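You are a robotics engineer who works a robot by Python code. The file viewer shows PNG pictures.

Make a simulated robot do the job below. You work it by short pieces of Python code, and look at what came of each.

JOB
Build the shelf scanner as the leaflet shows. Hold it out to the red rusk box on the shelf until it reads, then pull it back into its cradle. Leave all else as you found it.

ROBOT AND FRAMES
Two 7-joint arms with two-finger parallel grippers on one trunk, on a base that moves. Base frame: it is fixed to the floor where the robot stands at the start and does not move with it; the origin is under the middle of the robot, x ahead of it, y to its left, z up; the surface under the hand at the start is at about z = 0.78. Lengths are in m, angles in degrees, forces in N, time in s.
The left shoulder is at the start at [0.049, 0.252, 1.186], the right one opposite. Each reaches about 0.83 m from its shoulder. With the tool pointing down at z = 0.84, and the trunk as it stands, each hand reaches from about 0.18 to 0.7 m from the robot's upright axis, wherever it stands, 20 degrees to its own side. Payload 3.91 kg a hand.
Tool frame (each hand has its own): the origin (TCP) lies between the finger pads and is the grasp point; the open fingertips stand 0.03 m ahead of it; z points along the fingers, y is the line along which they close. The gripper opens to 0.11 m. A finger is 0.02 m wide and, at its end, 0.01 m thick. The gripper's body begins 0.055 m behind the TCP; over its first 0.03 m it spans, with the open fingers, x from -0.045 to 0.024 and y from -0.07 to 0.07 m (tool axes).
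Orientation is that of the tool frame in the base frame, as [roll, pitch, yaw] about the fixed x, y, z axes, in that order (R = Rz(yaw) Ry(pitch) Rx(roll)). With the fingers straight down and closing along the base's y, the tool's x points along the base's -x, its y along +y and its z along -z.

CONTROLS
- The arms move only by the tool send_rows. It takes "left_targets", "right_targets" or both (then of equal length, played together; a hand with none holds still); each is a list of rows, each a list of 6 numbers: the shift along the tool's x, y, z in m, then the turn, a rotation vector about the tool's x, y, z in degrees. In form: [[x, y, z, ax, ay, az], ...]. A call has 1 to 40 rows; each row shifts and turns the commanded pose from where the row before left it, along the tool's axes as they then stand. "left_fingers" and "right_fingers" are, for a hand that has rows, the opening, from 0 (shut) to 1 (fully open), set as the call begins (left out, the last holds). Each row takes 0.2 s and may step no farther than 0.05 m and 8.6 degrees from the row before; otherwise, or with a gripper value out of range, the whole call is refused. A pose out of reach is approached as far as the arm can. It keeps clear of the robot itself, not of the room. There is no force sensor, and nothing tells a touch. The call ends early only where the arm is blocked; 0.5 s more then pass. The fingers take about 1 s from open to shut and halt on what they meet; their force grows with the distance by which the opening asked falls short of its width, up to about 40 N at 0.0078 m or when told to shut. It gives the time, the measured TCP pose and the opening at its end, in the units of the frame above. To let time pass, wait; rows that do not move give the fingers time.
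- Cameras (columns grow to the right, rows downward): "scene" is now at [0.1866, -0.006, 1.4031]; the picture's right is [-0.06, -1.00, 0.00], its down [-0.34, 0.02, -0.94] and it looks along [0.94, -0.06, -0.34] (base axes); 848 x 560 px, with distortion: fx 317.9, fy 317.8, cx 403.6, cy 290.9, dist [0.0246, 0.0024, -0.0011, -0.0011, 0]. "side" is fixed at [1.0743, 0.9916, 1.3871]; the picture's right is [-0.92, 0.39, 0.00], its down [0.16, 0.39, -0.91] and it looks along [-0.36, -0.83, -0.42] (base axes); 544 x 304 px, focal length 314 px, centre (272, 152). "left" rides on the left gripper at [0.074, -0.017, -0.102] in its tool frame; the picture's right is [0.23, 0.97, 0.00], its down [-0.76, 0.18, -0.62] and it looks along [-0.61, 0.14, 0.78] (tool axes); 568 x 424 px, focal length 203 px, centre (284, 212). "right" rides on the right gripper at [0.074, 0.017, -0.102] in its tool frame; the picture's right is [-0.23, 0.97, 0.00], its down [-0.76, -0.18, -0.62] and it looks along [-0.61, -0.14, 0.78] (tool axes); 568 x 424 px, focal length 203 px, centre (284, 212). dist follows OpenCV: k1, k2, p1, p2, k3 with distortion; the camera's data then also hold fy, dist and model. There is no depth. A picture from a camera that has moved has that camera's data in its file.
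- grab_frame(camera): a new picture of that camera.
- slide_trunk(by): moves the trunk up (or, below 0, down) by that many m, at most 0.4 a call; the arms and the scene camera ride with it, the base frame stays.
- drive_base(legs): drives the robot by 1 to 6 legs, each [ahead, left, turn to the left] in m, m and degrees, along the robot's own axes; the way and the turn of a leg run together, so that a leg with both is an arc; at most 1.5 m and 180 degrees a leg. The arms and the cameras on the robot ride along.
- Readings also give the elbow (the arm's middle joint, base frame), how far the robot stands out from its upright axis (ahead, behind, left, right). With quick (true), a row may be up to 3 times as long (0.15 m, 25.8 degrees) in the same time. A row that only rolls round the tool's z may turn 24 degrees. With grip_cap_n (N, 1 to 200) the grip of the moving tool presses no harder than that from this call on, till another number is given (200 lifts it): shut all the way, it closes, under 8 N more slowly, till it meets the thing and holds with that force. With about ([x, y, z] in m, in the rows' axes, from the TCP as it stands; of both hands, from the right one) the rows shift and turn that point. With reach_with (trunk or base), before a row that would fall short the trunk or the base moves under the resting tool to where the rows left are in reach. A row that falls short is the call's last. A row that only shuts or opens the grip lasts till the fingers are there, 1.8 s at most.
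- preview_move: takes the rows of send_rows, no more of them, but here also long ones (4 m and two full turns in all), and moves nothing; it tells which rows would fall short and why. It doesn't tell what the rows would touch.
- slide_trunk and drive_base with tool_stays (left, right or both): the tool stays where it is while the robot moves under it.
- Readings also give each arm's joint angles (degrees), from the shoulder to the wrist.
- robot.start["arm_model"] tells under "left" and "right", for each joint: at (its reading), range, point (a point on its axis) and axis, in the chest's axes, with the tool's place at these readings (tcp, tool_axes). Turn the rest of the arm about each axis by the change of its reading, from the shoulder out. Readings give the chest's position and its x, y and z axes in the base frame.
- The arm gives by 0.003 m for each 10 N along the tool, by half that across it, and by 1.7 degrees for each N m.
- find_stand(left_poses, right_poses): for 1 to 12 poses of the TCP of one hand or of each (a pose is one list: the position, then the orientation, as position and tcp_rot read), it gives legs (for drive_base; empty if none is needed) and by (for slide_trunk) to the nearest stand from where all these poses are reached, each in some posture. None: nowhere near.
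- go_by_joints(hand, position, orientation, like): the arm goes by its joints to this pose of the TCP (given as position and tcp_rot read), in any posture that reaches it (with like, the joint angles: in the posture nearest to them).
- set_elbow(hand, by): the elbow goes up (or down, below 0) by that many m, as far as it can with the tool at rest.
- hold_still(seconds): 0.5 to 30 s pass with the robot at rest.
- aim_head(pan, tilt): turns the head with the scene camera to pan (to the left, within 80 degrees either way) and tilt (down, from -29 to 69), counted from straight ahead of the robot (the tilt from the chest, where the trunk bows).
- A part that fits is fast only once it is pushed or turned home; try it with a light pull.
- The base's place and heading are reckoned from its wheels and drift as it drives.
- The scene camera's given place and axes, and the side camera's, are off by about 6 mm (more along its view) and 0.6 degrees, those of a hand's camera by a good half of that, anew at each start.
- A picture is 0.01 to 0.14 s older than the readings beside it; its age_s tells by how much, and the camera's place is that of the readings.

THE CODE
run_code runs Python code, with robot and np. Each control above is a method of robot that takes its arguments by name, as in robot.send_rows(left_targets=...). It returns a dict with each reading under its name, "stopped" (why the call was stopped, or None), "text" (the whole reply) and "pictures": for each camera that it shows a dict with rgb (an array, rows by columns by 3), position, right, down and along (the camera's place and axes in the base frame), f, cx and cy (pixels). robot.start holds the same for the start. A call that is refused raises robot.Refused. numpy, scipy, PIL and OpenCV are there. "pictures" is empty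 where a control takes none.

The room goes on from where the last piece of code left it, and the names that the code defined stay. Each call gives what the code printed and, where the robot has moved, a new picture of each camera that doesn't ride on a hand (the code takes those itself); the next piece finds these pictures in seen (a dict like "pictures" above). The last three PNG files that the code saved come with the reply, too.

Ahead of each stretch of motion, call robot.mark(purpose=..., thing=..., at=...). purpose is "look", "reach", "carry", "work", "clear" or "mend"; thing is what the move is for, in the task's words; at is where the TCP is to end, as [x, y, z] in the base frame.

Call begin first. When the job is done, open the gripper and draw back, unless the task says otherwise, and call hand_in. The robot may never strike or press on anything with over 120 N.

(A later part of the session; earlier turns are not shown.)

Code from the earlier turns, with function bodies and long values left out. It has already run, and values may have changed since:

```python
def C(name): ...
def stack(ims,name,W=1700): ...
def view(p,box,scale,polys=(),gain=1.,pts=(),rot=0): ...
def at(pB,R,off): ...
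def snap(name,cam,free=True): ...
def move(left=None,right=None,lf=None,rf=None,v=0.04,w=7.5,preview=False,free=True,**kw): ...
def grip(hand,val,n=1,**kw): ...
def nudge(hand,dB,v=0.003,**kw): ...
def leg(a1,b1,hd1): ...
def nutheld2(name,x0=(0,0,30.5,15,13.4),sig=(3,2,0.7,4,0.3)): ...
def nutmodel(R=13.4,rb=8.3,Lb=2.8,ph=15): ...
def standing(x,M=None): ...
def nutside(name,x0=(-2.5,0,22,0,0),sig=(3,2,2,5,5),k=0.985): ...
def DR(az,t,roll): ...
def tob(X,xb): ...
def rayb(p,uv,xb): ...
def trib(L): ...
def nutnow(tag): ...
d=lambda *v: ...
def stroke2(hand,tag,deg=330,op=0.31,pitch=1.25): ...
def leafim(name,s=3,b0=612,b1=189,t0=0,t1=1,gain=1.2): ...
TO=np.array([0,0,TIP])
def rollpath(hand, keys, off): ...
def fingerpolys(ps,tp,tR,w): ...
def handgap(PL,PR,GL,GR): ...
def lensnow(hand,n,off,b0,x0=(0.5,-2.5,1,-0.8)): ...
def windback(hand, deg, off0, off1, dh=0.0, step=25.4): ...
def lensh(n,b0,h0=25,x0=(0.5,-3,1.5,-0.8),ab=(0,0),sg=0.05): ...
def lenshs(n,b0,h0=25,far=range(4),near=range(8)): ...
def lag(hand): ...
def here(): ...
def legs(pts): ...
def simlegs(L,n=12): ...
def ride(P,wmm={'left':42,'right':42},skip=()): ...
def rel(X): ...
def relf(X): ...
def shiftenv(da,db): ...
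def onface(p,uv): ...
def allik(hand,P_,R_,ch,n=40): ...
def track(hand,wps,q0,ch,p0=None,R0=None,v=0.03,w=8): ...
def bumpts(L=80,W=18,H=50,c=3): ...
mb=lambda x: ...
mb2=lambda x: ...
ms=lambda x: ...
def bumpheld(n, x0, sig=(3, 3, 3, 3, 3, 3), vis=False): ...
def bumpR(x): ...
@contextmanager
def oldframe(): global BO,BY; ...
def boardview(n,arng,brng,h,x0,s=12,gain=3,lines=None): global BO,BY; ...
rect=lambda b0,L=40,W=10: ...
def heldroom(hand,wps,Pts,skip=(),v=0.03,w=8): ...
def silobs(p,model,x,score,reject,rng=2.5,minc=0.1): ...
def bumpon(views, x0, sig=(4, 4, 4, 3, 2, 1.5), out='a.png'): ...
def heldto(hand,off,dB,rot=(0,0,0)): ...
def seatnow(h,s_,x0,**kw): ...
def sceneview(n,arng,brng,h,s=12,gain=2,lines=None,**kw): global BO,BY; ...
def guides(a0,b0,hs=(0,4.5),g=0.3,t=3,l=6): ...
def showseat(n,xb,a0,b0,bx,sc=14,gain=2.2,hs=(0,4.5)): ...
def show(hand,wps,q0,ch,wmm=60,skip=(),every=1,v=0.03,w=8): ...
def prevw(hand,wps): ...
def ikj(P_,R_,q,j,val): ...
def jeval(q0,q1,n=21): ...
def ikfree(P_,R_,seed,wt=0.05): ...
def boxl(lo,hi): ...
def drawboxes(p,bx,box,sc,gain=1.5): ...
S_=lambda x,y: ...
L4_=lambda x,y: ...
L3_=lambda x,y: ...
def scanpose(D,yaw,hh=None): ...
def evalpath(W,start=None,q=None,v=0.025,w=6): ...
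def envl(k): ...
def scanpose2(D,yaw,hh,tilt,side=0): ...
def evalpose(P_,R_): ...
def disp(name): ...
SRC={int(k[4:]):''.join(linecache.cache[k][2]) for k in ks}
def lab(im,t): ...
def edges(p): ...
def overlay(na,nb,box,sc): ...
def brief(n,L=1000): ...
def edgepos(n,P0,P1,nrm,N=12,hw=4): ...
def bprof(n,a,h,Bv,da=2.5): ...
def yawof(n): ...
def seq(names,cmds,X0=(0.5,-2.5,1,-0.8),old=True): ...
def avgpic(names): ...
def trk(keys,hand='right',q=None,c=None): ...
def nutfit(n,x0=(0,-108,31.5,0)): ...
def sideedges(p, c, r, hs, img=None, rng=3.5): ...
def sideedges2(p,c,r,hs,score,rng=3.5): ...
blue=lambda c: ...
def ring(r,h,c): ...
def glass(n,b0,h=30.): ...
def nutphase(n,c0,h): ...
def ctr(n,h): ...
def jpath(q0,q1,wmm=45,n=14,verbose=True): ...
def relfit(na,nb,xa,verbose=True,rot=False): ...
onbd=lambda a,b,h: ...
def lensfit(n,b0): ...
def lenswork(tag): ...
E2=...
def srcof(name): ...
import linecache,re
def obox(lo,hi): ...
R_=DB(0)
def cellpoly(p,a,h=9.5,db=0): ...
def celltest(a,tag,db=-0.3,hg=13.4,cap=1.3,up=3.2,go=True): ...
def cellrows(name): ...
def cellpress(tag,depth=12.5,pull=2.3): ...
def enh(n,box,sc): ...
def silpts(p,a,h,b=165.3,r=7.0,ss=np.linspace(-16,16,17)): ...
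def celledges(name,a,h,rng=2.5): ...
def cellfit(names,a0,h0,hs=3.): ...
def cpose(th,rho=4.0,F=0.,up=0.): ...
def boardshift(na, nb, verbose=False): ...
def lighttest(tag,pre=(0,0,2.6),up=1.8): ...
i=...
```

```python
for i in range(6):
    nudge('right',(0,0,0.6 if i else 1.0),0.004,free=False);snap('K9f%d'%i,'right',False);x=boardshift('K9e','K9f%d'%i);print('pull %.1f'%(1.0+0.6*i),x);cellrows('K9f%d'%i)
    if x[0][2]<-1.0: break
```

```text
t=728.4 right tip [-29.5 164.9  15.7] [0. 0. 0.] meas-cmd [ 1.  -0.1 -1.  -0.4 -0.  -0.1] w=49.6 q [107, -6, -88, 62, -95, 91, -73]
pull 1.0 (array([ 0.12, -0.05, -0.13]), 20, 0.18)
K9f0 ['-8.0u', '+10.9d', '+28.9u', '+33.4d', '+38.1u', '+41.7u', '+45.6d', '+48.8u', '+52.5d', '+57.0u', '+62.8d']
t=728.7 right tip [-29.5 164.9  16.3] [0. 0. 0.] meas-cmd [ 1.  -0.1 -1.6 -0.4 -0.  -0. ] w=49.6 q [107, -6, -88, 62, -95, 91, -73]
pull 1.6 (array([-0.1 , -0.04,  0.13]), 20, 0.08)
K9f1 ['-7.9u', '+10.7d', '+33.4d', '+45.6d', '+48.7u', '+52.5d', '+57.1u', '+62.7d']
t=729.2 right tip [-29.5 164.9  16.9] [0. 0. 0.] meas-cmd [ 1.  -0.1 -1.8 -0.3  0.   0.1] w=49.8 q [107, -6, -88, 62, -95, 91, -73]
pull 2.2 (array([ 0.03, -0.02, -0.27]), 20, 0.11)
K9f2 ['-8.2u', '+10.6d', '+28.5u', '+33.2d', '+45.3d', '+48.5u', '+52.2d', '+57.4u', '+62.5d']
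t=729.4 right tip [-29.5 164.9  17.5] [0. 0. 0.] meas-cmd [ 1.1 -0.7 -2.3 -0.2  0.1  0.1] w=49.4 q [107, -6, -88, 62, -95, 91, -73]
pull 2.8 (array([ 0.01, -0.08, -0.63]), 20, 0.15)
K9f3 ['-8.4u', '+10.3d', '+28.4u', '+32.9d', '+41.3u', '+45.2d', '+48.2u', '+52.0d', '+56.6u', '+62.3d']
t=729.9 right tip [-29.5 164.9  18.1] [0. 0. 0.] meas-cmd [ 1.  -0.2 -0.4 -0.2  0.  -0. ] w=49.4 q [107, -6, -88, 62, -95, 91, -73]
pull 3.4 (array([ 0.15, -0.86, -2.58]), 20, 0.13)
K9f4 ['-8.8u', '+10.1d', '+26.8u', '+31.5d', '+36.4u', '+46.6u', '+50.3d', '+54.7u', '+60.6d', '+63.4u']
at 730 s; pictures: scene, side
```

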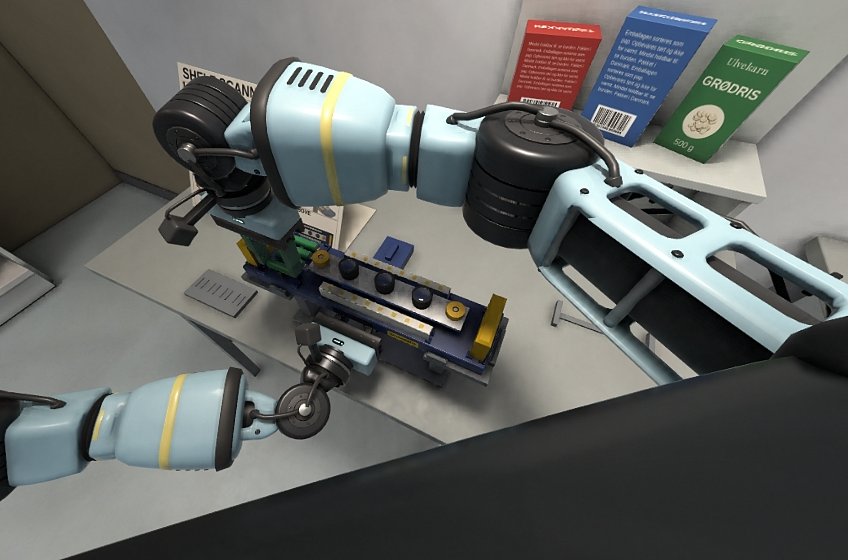

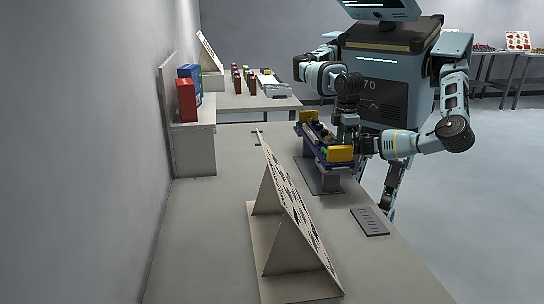

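```python
robot.mark(purpose='mend',thing='cell 4 (press it home)',at=at((-29.5,165,14),R_,TO).tolist())
move(right=[(at((-29.6,165.0,15.3),R_,TO),R_,0.004)],rf=0.0,grip_cap_n=200,free=False)
nudge('right',(0,0,-9.0),0.0045,free=False);snap('K10b','right',False);cellrows('K10b')
nudge('right',(0,0,7.0),0.006,free=False)
grip('right',0.49);snap('K10d','right',False);cellrows('K10d');disp('K10l')
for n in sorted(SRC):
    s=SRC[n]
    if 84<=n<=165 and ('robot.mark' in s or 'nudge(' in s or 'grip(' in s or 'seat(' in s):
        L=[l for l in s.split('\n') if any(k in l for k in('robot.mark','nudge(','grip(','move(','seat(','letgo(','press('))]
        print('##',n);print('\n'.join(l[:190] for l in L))
```

```text
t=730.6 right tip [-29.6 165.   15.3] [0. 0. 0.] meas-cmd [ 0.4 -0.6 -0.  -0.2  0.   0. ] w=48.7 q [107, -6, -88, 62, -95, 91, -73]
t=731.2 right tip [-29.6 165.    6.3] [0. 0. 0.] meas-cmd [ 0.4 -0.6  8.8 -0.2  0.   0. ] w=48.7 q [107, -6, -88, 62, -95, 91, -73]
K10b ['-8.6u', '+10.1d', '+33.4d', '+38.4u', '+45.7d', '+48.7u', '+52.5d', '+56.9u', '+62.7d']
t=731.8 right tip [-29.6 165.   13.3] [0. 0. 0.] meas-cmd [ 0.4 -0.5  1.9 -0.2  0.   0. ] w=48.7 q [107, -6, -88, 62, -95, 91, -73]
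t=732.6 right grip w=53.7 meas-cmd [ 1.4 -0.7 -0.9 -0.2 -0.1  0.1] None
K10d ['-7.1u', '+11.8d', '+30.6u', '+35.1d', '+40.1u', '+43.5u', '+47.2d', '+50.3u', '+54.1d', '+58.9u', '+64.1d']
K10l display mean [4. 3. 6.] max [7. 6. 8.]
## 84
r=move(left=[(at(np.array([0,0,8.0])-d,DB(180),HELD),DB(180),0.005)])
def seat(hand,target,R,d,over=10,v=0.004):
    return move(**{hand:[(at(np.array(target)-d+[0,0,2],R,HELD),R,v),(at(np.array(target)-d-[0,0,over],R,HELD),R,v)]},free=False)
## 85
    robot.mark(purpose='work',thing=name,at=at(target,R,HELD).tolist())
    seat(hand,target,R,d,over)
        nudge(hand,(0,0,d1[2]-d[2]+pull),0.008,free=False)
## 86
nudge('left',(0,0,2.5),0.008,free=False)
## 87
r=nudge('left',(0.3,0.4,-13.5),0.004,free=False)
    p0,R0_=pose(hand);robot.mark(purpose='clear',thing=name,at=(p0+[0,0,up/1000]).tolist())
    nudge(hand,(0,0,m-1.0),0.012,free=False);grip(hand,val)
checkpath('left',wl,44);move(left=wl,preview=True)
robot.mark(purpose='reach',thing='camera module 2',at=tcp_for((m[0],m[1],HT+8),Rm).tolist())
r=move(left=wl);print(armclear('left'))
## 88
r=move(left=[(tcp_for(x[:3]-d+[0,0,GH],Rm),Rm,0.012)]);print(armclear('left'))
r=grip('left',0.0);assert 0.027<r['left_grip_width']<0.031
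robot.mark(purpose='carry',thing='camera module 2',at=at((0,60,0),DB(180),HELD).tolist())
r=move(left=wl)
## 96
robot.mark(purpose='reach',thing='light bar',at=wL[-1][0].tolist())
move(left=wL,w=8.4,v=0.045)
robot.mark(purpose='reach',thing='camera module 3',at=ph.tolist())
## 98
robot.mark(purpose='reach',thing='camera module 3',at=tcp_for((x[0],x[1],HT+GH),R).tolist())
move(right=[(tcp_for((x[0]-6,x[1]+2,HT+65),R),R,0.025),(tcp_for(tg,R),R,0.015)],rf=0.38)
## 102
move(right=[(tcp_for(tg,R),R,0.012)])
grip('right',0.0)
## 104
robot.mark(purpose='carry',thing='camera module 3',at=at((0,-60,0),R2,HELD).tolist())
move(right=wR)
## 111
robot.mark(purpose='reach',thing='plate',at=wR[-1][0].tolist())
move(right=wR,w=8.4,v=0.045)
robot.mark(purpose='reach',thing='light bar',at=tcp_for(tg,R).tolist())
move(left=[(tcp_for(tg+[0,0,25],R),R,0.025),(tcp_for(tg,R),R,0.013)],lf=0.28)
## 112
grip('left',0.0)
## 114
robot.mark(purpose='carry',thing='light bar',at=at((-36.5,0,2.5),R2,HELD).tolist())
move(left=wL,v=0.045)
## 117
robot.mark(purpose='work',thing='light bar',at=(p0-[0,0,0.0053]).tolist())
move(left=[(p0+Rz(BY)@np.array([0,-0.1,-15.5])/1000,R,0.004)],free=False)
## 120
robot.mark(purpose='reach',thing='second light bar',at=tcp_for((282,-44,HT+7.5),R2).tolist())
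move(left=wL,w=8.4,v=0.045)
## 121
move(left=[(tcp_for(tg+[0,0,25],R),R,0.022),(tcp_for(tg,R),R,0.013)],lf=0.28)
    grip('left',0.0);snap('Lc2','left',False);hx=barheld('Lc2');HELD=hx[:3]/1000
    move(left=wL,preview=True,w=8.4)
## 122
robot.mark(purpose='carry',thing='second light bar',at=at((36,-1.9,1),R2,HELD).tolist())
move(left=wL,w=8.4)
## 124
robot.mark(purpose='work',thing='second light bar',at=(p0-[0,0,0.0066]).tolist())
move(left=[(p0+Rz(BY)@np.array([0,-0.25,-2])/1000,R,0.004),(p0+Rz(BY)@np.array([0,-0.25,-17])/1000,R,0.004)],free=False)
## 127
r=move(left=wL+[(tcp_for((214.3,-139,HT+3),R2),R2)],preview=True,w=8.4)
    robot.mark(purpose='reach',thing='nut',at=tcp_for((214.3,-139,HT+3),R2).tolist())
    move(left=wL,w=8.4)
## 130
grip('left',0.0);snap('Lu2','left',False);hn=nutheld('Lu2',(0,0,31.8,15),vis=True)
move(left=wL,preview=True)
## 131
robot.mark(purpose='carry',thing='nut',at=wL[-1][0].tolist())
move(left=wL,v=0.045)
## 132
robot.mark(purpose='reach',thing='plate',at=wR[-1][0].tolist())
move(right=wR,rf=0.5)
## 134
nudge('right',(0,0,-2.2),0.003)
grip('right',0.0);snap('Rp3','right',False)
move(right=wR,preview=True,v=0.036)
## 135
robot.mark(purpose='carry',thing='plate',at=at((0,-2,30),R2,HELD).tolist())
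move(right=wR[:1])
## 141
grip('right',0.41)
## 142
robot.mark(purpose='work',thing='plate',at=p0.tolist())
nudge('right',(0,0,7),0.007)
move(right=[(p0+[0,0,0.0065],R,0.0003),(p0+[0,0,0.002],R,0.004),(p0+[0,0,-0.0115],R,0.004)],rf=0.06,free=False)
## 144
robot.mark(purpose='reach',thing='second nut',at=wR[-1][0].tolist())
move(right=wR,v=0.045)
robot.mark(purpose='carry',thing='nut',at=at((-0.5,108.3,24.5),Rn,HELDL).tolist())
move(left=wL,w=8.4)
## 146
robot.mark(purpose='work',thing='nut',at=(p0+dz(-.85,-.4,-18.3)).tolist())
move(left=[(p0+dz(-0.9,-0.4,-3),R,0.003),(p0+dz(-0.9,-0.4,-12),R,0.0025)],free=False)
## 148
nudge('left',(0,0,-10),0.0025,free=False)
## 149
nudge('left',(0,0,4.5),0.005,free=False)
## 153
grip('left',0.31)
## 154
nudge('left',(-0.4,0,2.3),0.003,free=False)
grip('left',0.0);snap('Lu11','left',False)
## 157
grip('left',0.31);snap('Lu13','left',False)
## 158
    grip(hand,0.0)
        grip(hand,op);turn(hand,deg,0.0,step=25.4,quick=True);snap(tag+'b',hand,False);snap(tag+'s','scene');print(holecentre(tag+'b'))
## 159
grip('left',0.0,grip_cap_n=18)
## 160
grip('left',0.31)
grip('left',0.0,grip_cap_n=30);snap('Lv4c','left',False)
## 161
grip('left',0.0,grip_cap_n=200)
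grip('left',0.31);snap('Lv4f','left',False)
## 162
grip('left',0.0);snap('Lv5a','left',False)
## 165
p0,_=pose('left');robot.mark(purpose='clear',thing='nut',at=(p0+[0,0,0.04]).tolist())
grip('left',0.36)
at 733 s; pictures: scene, side
```

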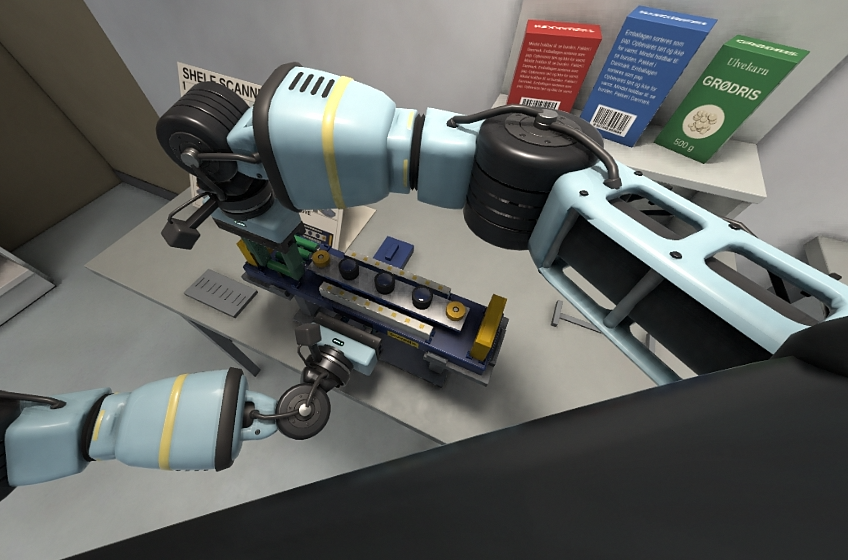

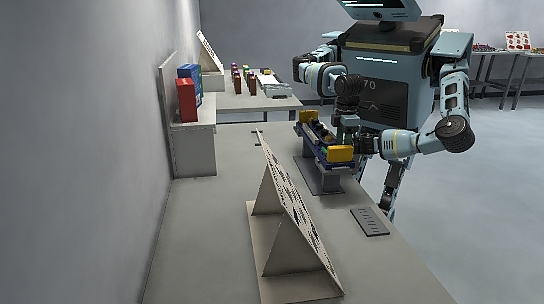

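```python
for n in sorted(SRC):
    s=SRC[n]
    if 146<=n<=300 and any(k in s for k in('robot.mark','nudge(','grip(','turn(','stroke(')):
        L=[l.strip() for l in s.split('\n') if any(k in l for k in('robot.mark','nudge(','grip(','turn(','stroke','seat(','letgo(','press('))]
        L=[re.sub(r"robot.mark\(purpose='(\w+)',thing='([^']+)'.*",r'<\1 \2>',l) for l in L]
        L=[re.sub(r";?snap\([^)]*\)",'',l).replace(',free=False','') for l in L]
        print(n,' | '.join(l[:120] for l in L))
```

```text
146 <work nut>
148 nudge('left',(0,0,-10),0.0025)
149 def turn(hand,deg,dh=0.,step=8.5,**kw): | nudge('left',(0,0,4.5),0.005) | turn('left',-90,-1.0)
151 turn('left',-180,-1.0,step=17,quick=True)
153 turn('left',-53,3.0,step=17.7,quick=True) | grip('left',0.31) | turn('left',330,-0.5,step=23.6,quick=True)
154 nudge('left',(-0.4,0,2.3),0.003) | grip('left',0.0) | turn('left',-187,-3.0,step=21,quick=True)
157 turn('left',-143,0.8,step=20.5,quick=True) | grip('left',0.31) | turn('left',330,0.0,step=23.6,quick=True)
158 def stroke(hand,tag,deg=330,op=0.31,pitch=1.25,back=True): | grip(hand,0.0) | turn(hand,-deg,-pitch*deg/360,step=25.4,quick=True) | grip(hand,op);turn(hand,deg,0.0,step=25.4,quick=True);print(holecentre(tag+'b')) | stroke('left','Lv1');scenebottom('Lv1s') | stroke('left','Lv2');scenebottom('Lv2s')
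159 grip('left',0.0,grip_cap_n=18) | turn('left',-165,0,step=23.6,quick=True) | turn('left',-165,-0.5,step=23.6,quick=True)
160 grip('left',0.31) | turn('left',120,0.7,step=24,quick=True);boardloc('S30',(-1,-1,0,0));scenebottom('S30',h0=26) | grip('left',0.0,grip_cap_n=30) | turn('left',-12,0,step=4);boardloc('S31',(-1,-1,0,0))
161 grip('left',0.0,grip_cap_n=200) | turn('left',-18,0,step=4.5);boardloc('S32',(-1,-1,0,0)) | grip('left',0.31)
162 turn('left',72,0,step=24,quick=True) | grip('left',0.0) | turn('left',-42,0,step=7);boardloc('S33',(-1,-1,0,0))
165 p0,_=pose('left');<clear nut> | grip('left',0.36)
171 <reach lens>
174 grip('left',0.0) | <carry lens> | <reach second nut>
179 grip('right',0.0);hn=nutheld2('Rn4',(h1[0],0,h1[2],15,13.3),(2,1,0.3,4,0.1))
180 <carry second nut>
185 <mend second nut>
190 <mend nut>
192 grip('right',0.0,grip_cap_n=15)
195 <carry nut>
197 nudge('right',(0.4,-1.0,-11.5),0.006)
199 nudge('right',(0,0,-3.3),0.002)
200 <reach nut> | grip('right',0.32,grip_cap_n=200)
202 <work nut> | grip('right',0.0) | nudge('right',(0,0,-3.0),0.003) | turn('right',-330,-1.25*330/360,step=25.4,quick=True)
203 nudge('right',(0,0,2.8),0.004) | grip('right',0.31);turn('right',330,0.0,step=25.4,quick=True)
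204 def stroke2(hand,tag,deg=330,op=0.31,pitch=1.25): | grip(hand,0.0) | turn(hand,-deg,-pitch*deg/360,step=25.4,quick=True) | grip(hand,op);turn(hand,deg,0.0,step=25.4,quick=True) | stroke2('right','Rk2');stroke2('right','Rk3')
205 grip('right',0.0) | turn('right',-330,-1.25*330/360,step=25.4,quick=True) | grip('right',0.31);turn('right',240,0.0,step=25.4,quick=True)
206 grip('right',0.0) | turn('right',-90,-0.3,step=17,quick=True) | turn('right',-40,-0.15)
207 turn('right',-30,-0.1)
208 turn('right',-20,-0.05)
209 turn('right',-40,-0.1)
210 turn('right',-20,0)
218 <clear nut> | grip('right',0.38) | <carry lens>
220 <reach lens>
221 <carry lens>
222 <work lens> | nudge('left',(0,0,-4),0.002)
223 turn('left',-90,-0.25,step=13,quick=True);c=lensnow('left','Le9',HELDL,0)
224 turn('left',-180,-0.5,step=20,quick=True);c=lensnow('left','Le10',HELDL,0)
225 turn('left',-50,-0.14,step=17,quick=True) | nudge('left',(0,0,3.4),0.004) | grip('left',0.34)
227 grip('left',0.0) | turn('left',-320,-0.85,step=25.4,quick=True);lensh('Le13',0)
228 grip('left',0.34);turn('left',320,0,step=25.4,quick=True);lensh('Le14',0);lenshs('Se14',0) | grip('left',0.0) | turn('left',-dg,-0.8*dg/360,step=22,quick=True);done+=dg
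230 grip('left',0.34);turn('left',320,0,step=25.4,quick=True);lensh('Le16',0,23);lenshs('Se16',0,22) | grip('left',0.0) | turn('left',-dg,-1.0*dg/360,step=22,quick=True);done+=dg
231 turn('left',-40,-0.1);print(boardloc2('Le18',(0.5,-2.5,1,-0.8)))
232 turn('left',-30,-0.05);print(boardloc2('Le19',(0.5,-2.5,1,-0.8)))
233 turn('left',-25,0);print(boardloc2('Le20',(0.5,-2.5,1,-0.8)))
235 <clear lens> | grip('left',0.38) | <carry lens>
238 nudge('right',(1.5,0.8,2.0),0.0015)
240 <work lens> | nudge('right',(-2.2,-0.2,-0.7),0.003) | turn('right',-280,-0.8,step=25.4,quick=True);c=lensnow('right','Rf4',HR,-60,(1.5,-3.5,1,-1))
241 nudge('right',(0,0,3.2),0.004) | grip('right',0.33);HELD=np.array([0,0,0.0372]);windback('right',325,HR,HELD);lensheld('Rf5',(0,0,37.2),(3,2,0.3),vis=Fal | stroke2('right','Rf6',325,0.33,1.0);lensh('Rf6a',-60,23.5) | stroke2('right','Rf7',325,0.33,1.0);lensh('Rf7a',-60,22.5)
242 grip('right',0.0) | turn('right',-205,-0.55,step=23,quick=True) | turn('right',-75,-0.15)
243 <clear lens> | grip('right',0.38) | <look lens>
247 <reach lens>
253 <reach lens>
254 grip('left',0.0);lensheld('Lg6',vis=False) | <carry lens> | nudge('left',(2,2,25),0.013);xl=lensheld('Lg7')
265 <carry lens>
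267 <reach bumper>
268 <carry lens>
269 <work lens> | nudge('left',(0,-0.6,-3.6),0.003) | turn('left',-270,-0.75,step=25.4,quick=True);c=lensnow('left','Lh5x',HELDL,60,X0);lensh('Lh5x',60,x0=X0)
270 nudge('left',(0,0.3,3.2),0.004) | grip('left',0.33);HELD=np.array([0,0,0.0379]);windback('left',325,HELDL,HELD);lensheld('Lh6',(0,0,37.9),(3,2,0.1),vis=Fa | stroke2('left','Lh7',325,0.33,1.0);lensh('Lh7a',60.8,23.5,X0) | stroke2('left','Lh8',325,0.33,1.0);lensh('Lh8a',60.8,22.5,X0)
271 grip('left',0.0) | turn('left',-215,-0.6,step=24,quick=True) | turn('left',-78,-0.15)
272 turn('left',-20,0)
276 <clear lens> | grip('left',0.35) | <carry bumper>
278 <reach bumper>
279 <carry bumper>
281 <work bumper> | nudge('right',(0,-0.8,-6.5),0.002)
282 nudge('right',(0,-0.3,-4.7),0.002)
283 nudge('right',(0,0,15.2),0.012)
284 <clear bumper> | grip('right',0.28) | <carry bumper>
287 nudge('left',(0.7,-1.9,-2.6),0.0015)
288 nudge('left',(0.2,0.2,-6.5),0.0015)
289 <work bumper> | nudge('left',(0,0,-9),0.0023)
290 nudge('left',(0,0,-4.5),0.0023) | nudge('left',(0,0,15.2),0.012)
292 nudge('left',(0,0,2.9),0.003)
300 <clear bumper> | grip('left',0.28)
at 733 s; pictures: none, as the robot has not moved
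```

```python
stack([lab(view(C(n),(0,0,568,280),1.5,gain=1.2),n) for n in('F7l','F10l','F12l','F13l','F14l','F15l','F16l','F17l')],'a.png',1720)
stack([lab(view(C(n),(250,20,650,260),2.1,gain=1.1),n) for n in('F10','F12','F13','F14')]+[lab(view(C(n),(150,40,330,180),4.6),n) for n in('F13s','F14s')],'b.png',1720)
```

```text
at 733 s; pictures: a.png, b.png
```

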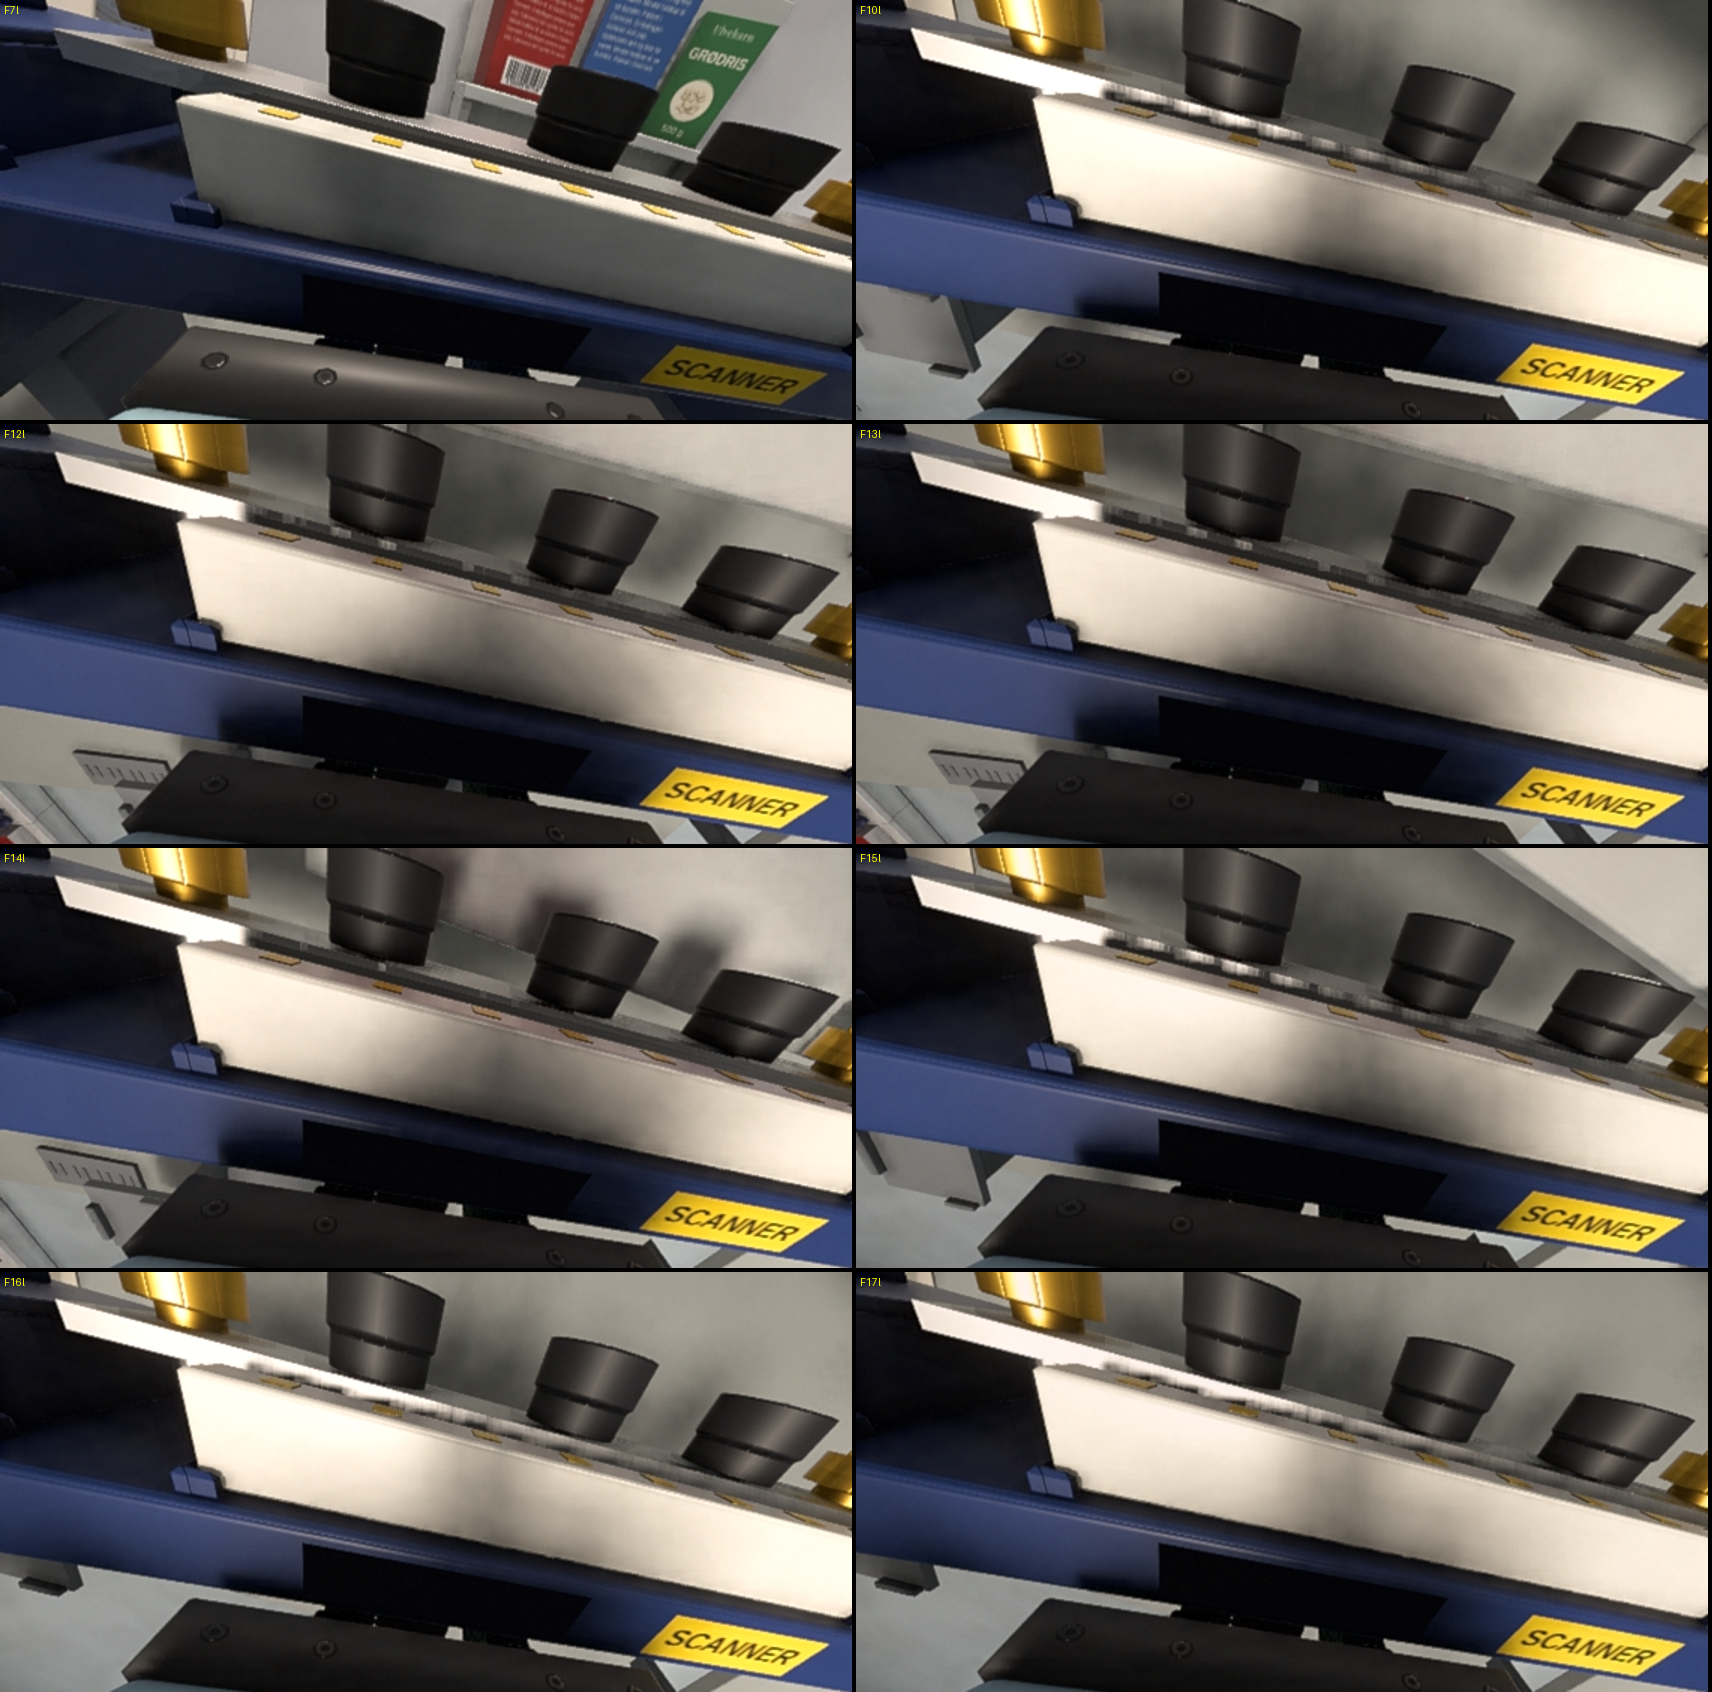

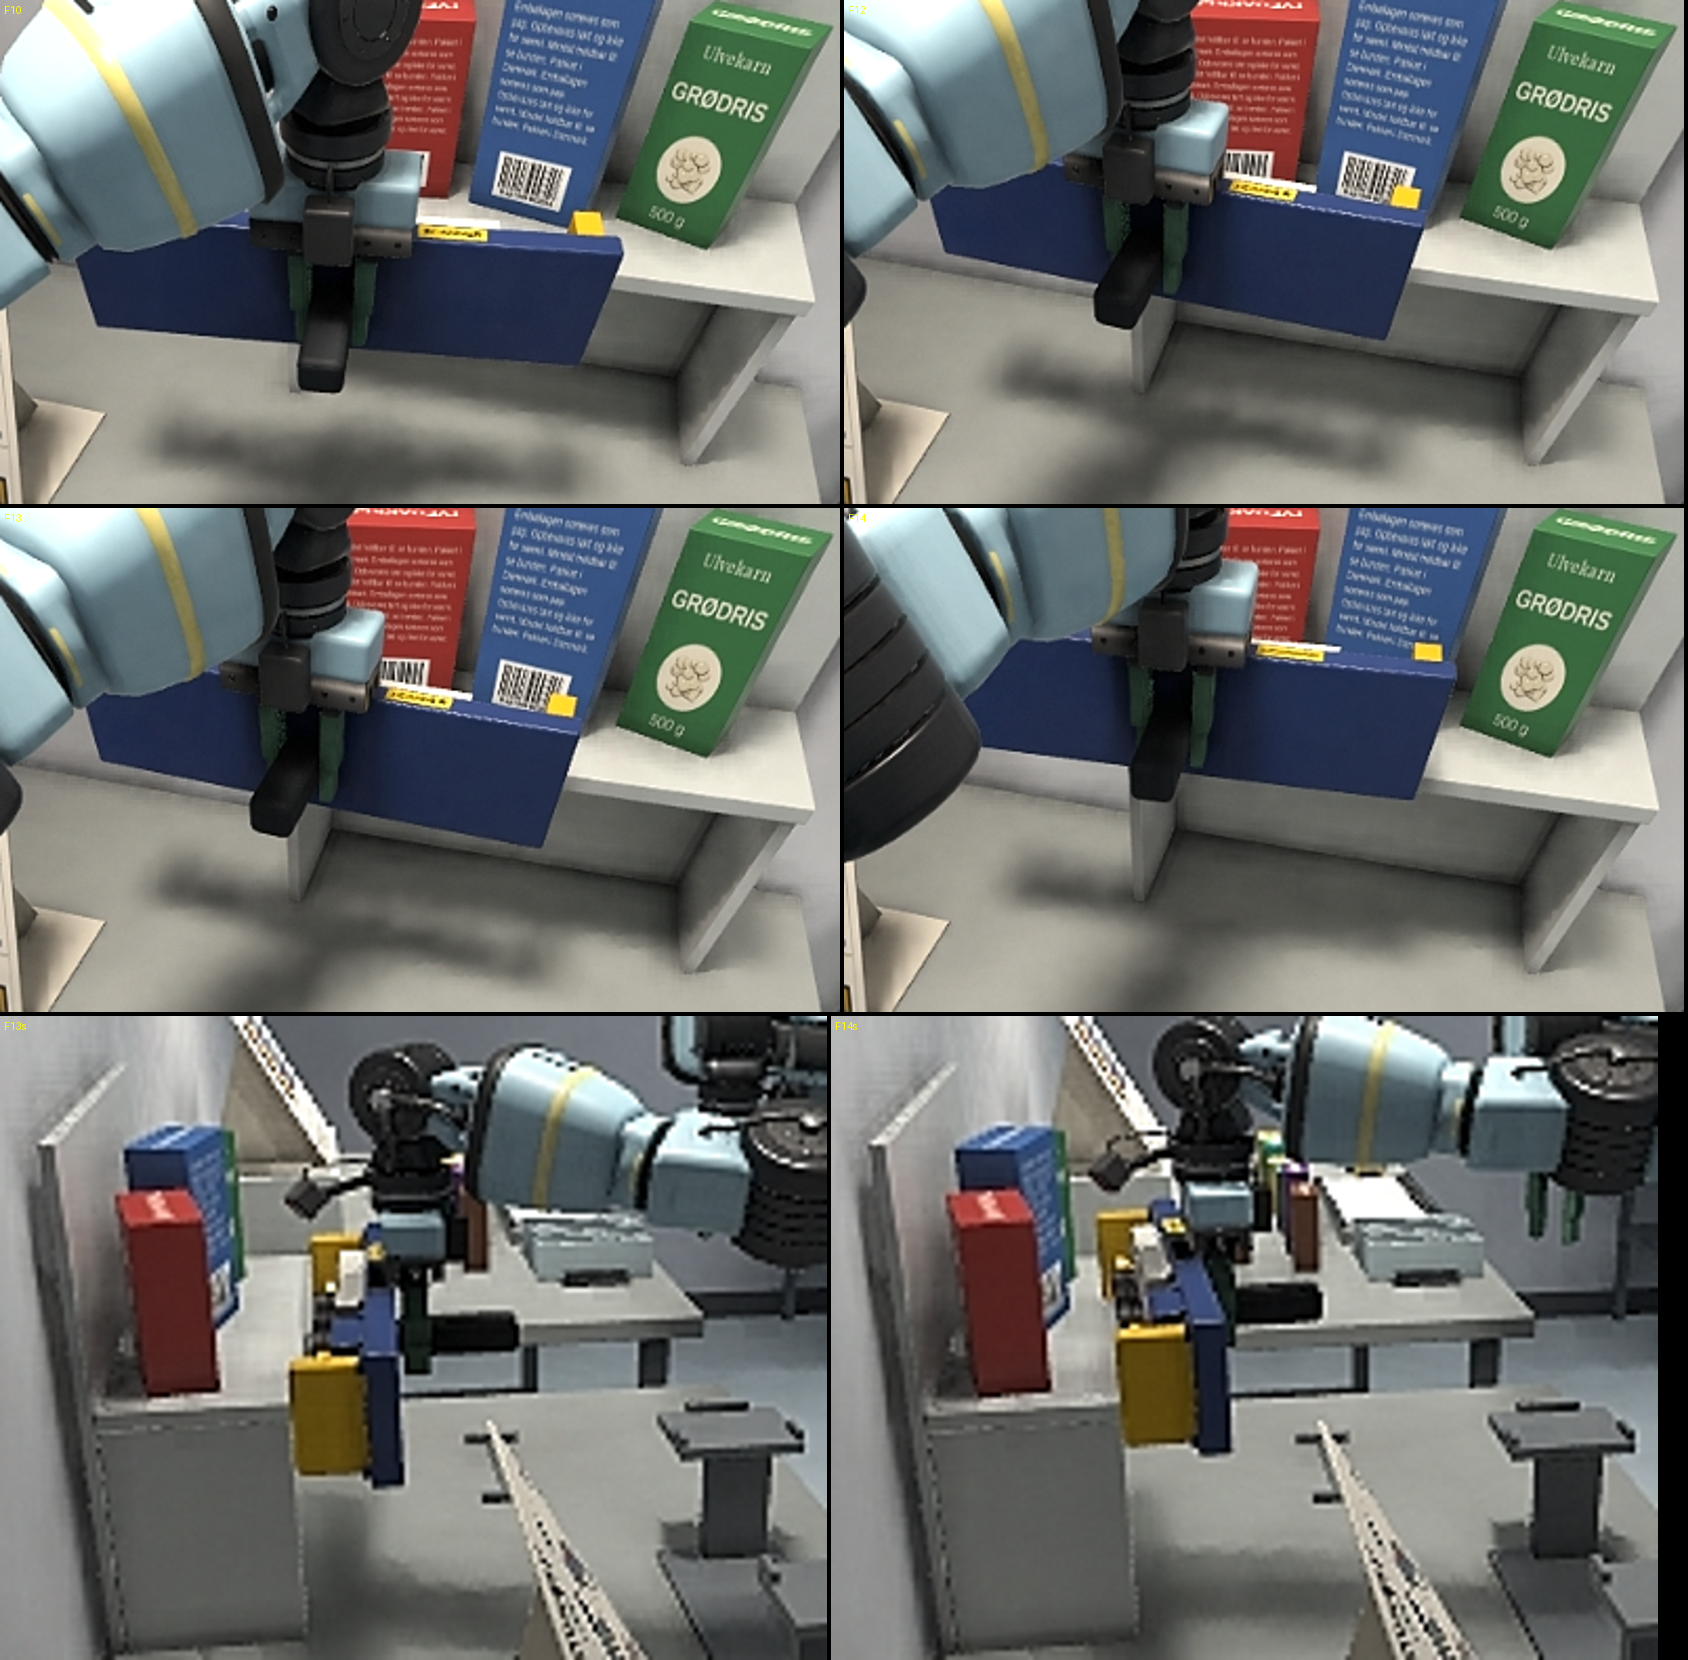

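```python
E3=dict(E2)
E3.update({'L top':((240,1.5),(280,13),(-.28,1)),'M top':((380,44),(425,54),(-.2,1)),'R top':((495,82),(545,95),(-.25,1)),'label L':((445,235),(434,249),(1,.75)),'label R':((545,256),(534,265),(1,1.2)),'label T':((465,233),(540,247),(-.19,1)),'bar L':((121,80),(128,115),(1,-.22)),'bar bot':((200,160),(330,188),(-.21,1)),'plate L':((38,23),(42,36),(1,-.3)),'nutL R':((165,8),(165,25),(1,0))})
names=['F6l','F7l','F8l','F9l','F10l','F12l','F14l','F15l','F16l','F18l','F19l']
print(' '*9,' '.join('%6s'%n for n in names))
for k,v in E3.items(): print('%9s'%k,' '.join('%6.2f'%edgepos(n,*v) for n in names))
names=['H3l','H4p','H4t','H4d','H5a','H5c','H6d','H7d','J3al','K0d','K4l','K10l']
print(' '*9,' '.join('%6s'%n for n in names))
for k,v in E3.items(): print('%9s'%k,' '.join('%6.2f'%edgepos(n,*v) for n in names))
p=C('K10l');view(p,(0,0,568,280),3,gain=1.5,polys=[np.array(v[:2],float) for v in E3.values()]).save('a.png')
```

```text
F6l    F7l    F8l    F9l   F10l   F12l   F14l   F15l   F16l   F18l   F19l
   L left  -0.26  -0.16  -0.23  -0.03   0.01   0.12   0.06  -0.01   0.10   0.08   0.33
  L right  -0.62  -0.62  -0.63  -0.73  -0.79  -0.70  -0.70  -0.81  -0.59  -0.81  -0.62
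   M left  -0.23  -0.14  -0.40  -0.44  -0.47  -0.58  -0.65  -0.64  -0.59  -0.60  -0.76
  M right   2.09   2.06   1.92   1.48   1.47   1.33   1.21   1.11   1.21   1.05   1.04
   R left   1.09   0.04   0.37   0.27   0.26   0.20   0.15  -0.01   0.05  -0.09  -0.04
  R right   2.29   2.31   2.13   1.69   1.70   1.58   1.53   1.37   1.28   1.06   0.99
    L top  -2.78  -2.78  -2.03  -1.51  -1.70  -2.11  -2.22  -2.14  -2.01  -2.27  -2.12
    M top   0.66   0.65   1.53  -0.44  -0.53  -0.46   0.10  -0.76  -0.74  -0.78  -0.68
    R top  -0.37  -0.41  -7.62  -1.50  -1.58  -1.27  -0.38   3.20  -1.46  -1.91  -1.60
  label L   0.39   0.17  -0.40  -0.30  -0.30  -0.31  -0.18  -0.26  -0.48  -0.37  -0.74
  label R  -2.33  -2.57  -2.73  -2.72  -2.71  -2.72  -2.74  -2.72  -2.68  -2.71  -2.67
  label T  -0.18  -0.22  -0.37  -0.92  -1.01  -0.99  -1.14  -1.28  -1.35  -1.43  -1.57
    bar L  -0.17  -0.19  -0.06   0.77   0.76   0.89   0.90   0.90   0.91   0.97   1.01
  bar bot   1.72   1.47  -5.30   2.31   2.58   1.69   0.23   0.07  -0.03   0.07   0.14
  plate L  -1.69  -1.40  -1.29   0.43   0.48   0.57   0.77   1.03   1.09   1.36   1.44
   nutL R  -0.99  -4.12  -1.04   3.76   3.71   1.48   0.48   4.59  -1.14  16.49  -0.13
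             H3l    H4p    H4t    H4d    H5a    H5c    H6d    H7d   J3al    K0d    K4l   K10l
   L left   1.25   1.19   1.15   1.17   1.14   1.10   0.98   1.42   1.57   1.48   1.47   1.11
  L right  -0.54  -0.53  -0.58  -0.60  -0.63  -0.69  -0.77  -0.55  -0.67  -0.59  -0.68  -0.72
   M left  -1.58  -1.57  -1.63  -1.64  -1.82  -1.84  -1.94  -2.06  -2.18  -2.15  -2.15  -1.95
  M right  -0.35  -0.36  -0.57  -0.59  -0.73  -0.96  -1.21  -1.23  -1.34  -1.33  -1.48  -1.01
   R left  -1.23  -1.22  -1.50  -1.50  -1.42  -1.41  -1.50  -1.85  -1.90  -1.97  -1.92  -1.48
  R right  -1.22  -1.28  -0.84  -0.85  -1.04  -1.03  -1.04  -1.54  -1.91  -1.92  -1.79  -0.91
    L top  -3.66  -3.85  -4.19  -4.31  -4.64  -4.47  -3.16  -1.67  -0.03  -2.28  -2.44  -1.93
    M top  -0.84  -0.94  -0.75  -0.74  -1.12  -1.49  -1.23  -1.28  -1.61  -1.53  -1.67  -1.89
    R top  -0.74 -12.19  -2.17  -2.16  -2.20  -2.20  -2.35  -2.44  -2.50  -2.49  -2.51  -2.53
  label L -14.86 -14.82 -11.93 -11.48 -15.56  -4.48  -4.49  -4.96  -7.21   9.24 -48.50  -7.55
  label R   0.71   0.75   0.11   0.21   0.83   0.85   0.67   0.53   0.48   0.35   0.28   0.63
  label T  -2.66  -2.75  -2.36  -2.32  -2.21  -1.70  -1.47  -0.78   1.50   0.29  -0.48  -1.28
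    bar L   5.98   5.02   5.88   5.80   6.26   5.95   4.46   4.15   6.07  11.98  -0.79   3.67
  bar bot   0.85   0.86   0.85   0.83   0.75   0.72   0.91  -0.06  -2.32  -1.16  -0.36   1.14
  plate L -14.08 -49.31  14.36  16.68   1.55   1.57  -1.87   1.17   4.51  -0.40  -0.50   1.63
   nutL R   1.95   1.89   2.10   2.11   2.05   1.64   1.92   1.72   1.49   1.71   1.41   1.16
at 733 s; pictures: a.png
```

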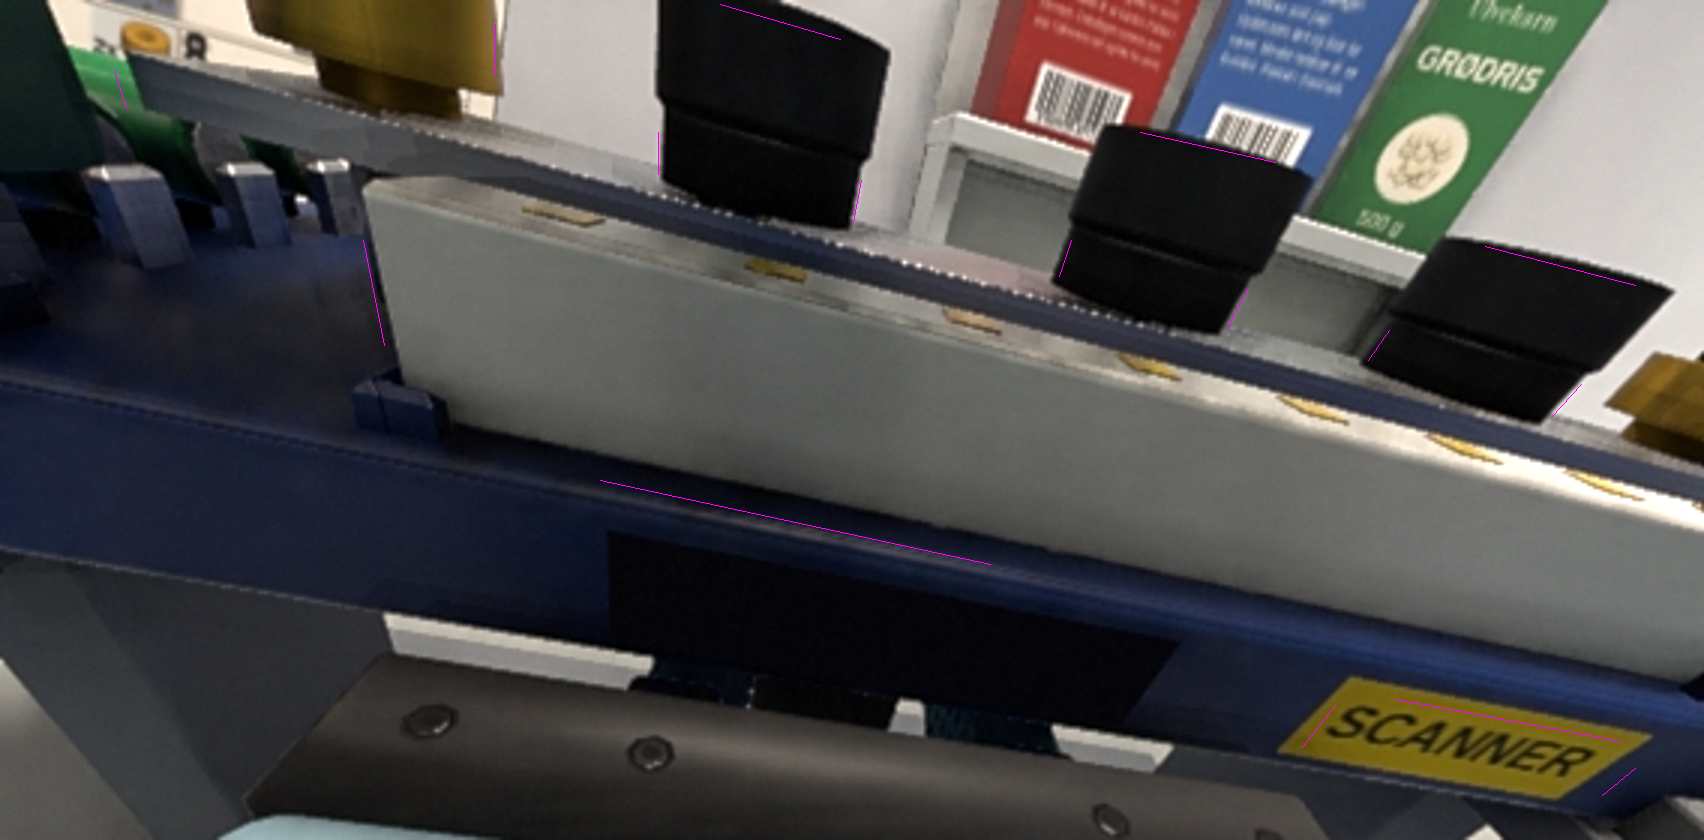

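```python
robot.mark(purpose='mend',thing='cell 3 (press it home)',at=at((-9.6,165,14),R_,TO).tolist())
move(right=[(at((-27,164.9,16.2),R_,TO),R_,0.005),(at((-14,164.9,16.2),R_,TO),R_,0.012),(at((-9.3,164.9,14.9),R_,TO),R_,0.005)],rf=0.5,free=False)
snap('K11o','right',False);cellrows('K11o')
grip('right',0.0);snap('K11a','right',False);cellrows('K11a')
nudge('right',(0,0,-9.0),0.0045,free=False);snap('K11b','right',False);cellrows('K11b')
nudge('right',(0,0,7.0),0.006,free=False)
grip('right',0.49);snap('K11d','right',False);cellrows('K11d');disp('K11l')
stack([view(C(n),(215,105,355,235),6,gain=1.8) for n in('K11b','K11d')],'a.png')
```

```text
t=733.7 right tip [ -9.3 164.9  14.9] [0. 0. 0.] meas-cmd [-0.1 -0.8 -0.7 -0.2  0.   0.1] w=55.0 q [107, -5, -88, 60, -95, 90, -76]
K11o ['-37.8u', '-16.3d', '-7.6u', '+10.6d', '+28.5u', '+33.0d', '+37.9u', '+48.4u', '+52.1d']
t=734.7 right grip w=48.7 meas-cmd [-0.4 -0.6 -0.7 -0.1  0.1  0. ] None
K11a ['-37.6u', '-16.2d', '-7.4u', '+10.7d', '+28.6u', '+33.3d', '+38.1u', '+48.5u', '+52.3d']
t=735.3 right tip [ -9.3 164.9   5.9] [0. 0. 0.] meas-cmd [-0.2 -0.5  8.2 -0.1  0.1  0. ] w=48.7 q [107, -5, -88, 60, -95, 90, -76]
K11b ['-37.5u', '-16.2d', '-7.4u', '+10.8d', '+33.4d', '+48.5u', '+52.3d']
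t=735.9 right tip [ -9.3 164.9  12.9] [0. 0. 0.] meas-cmd [-0.3 -0.5  1.2 -0.1  0.   0. ] w=48.7 q [107, -5, -88, 60, -95, 90, -76]
t=736.7 right grip w=53.7 meas-cmd [ 0.6 -0.2  0.1 -0.  -0.1  0. ] None
K11d ['-37.4u', '-15.5d', '-7.0u', '+11.7d', '+29.6u', '+34.3d', '+42.8u', '+49.7u', '+53.4d']
K11l display mean [3. 3. 5.] max [6. 5. 8.]
at 737 s; pictures: scene, side, a.png
```

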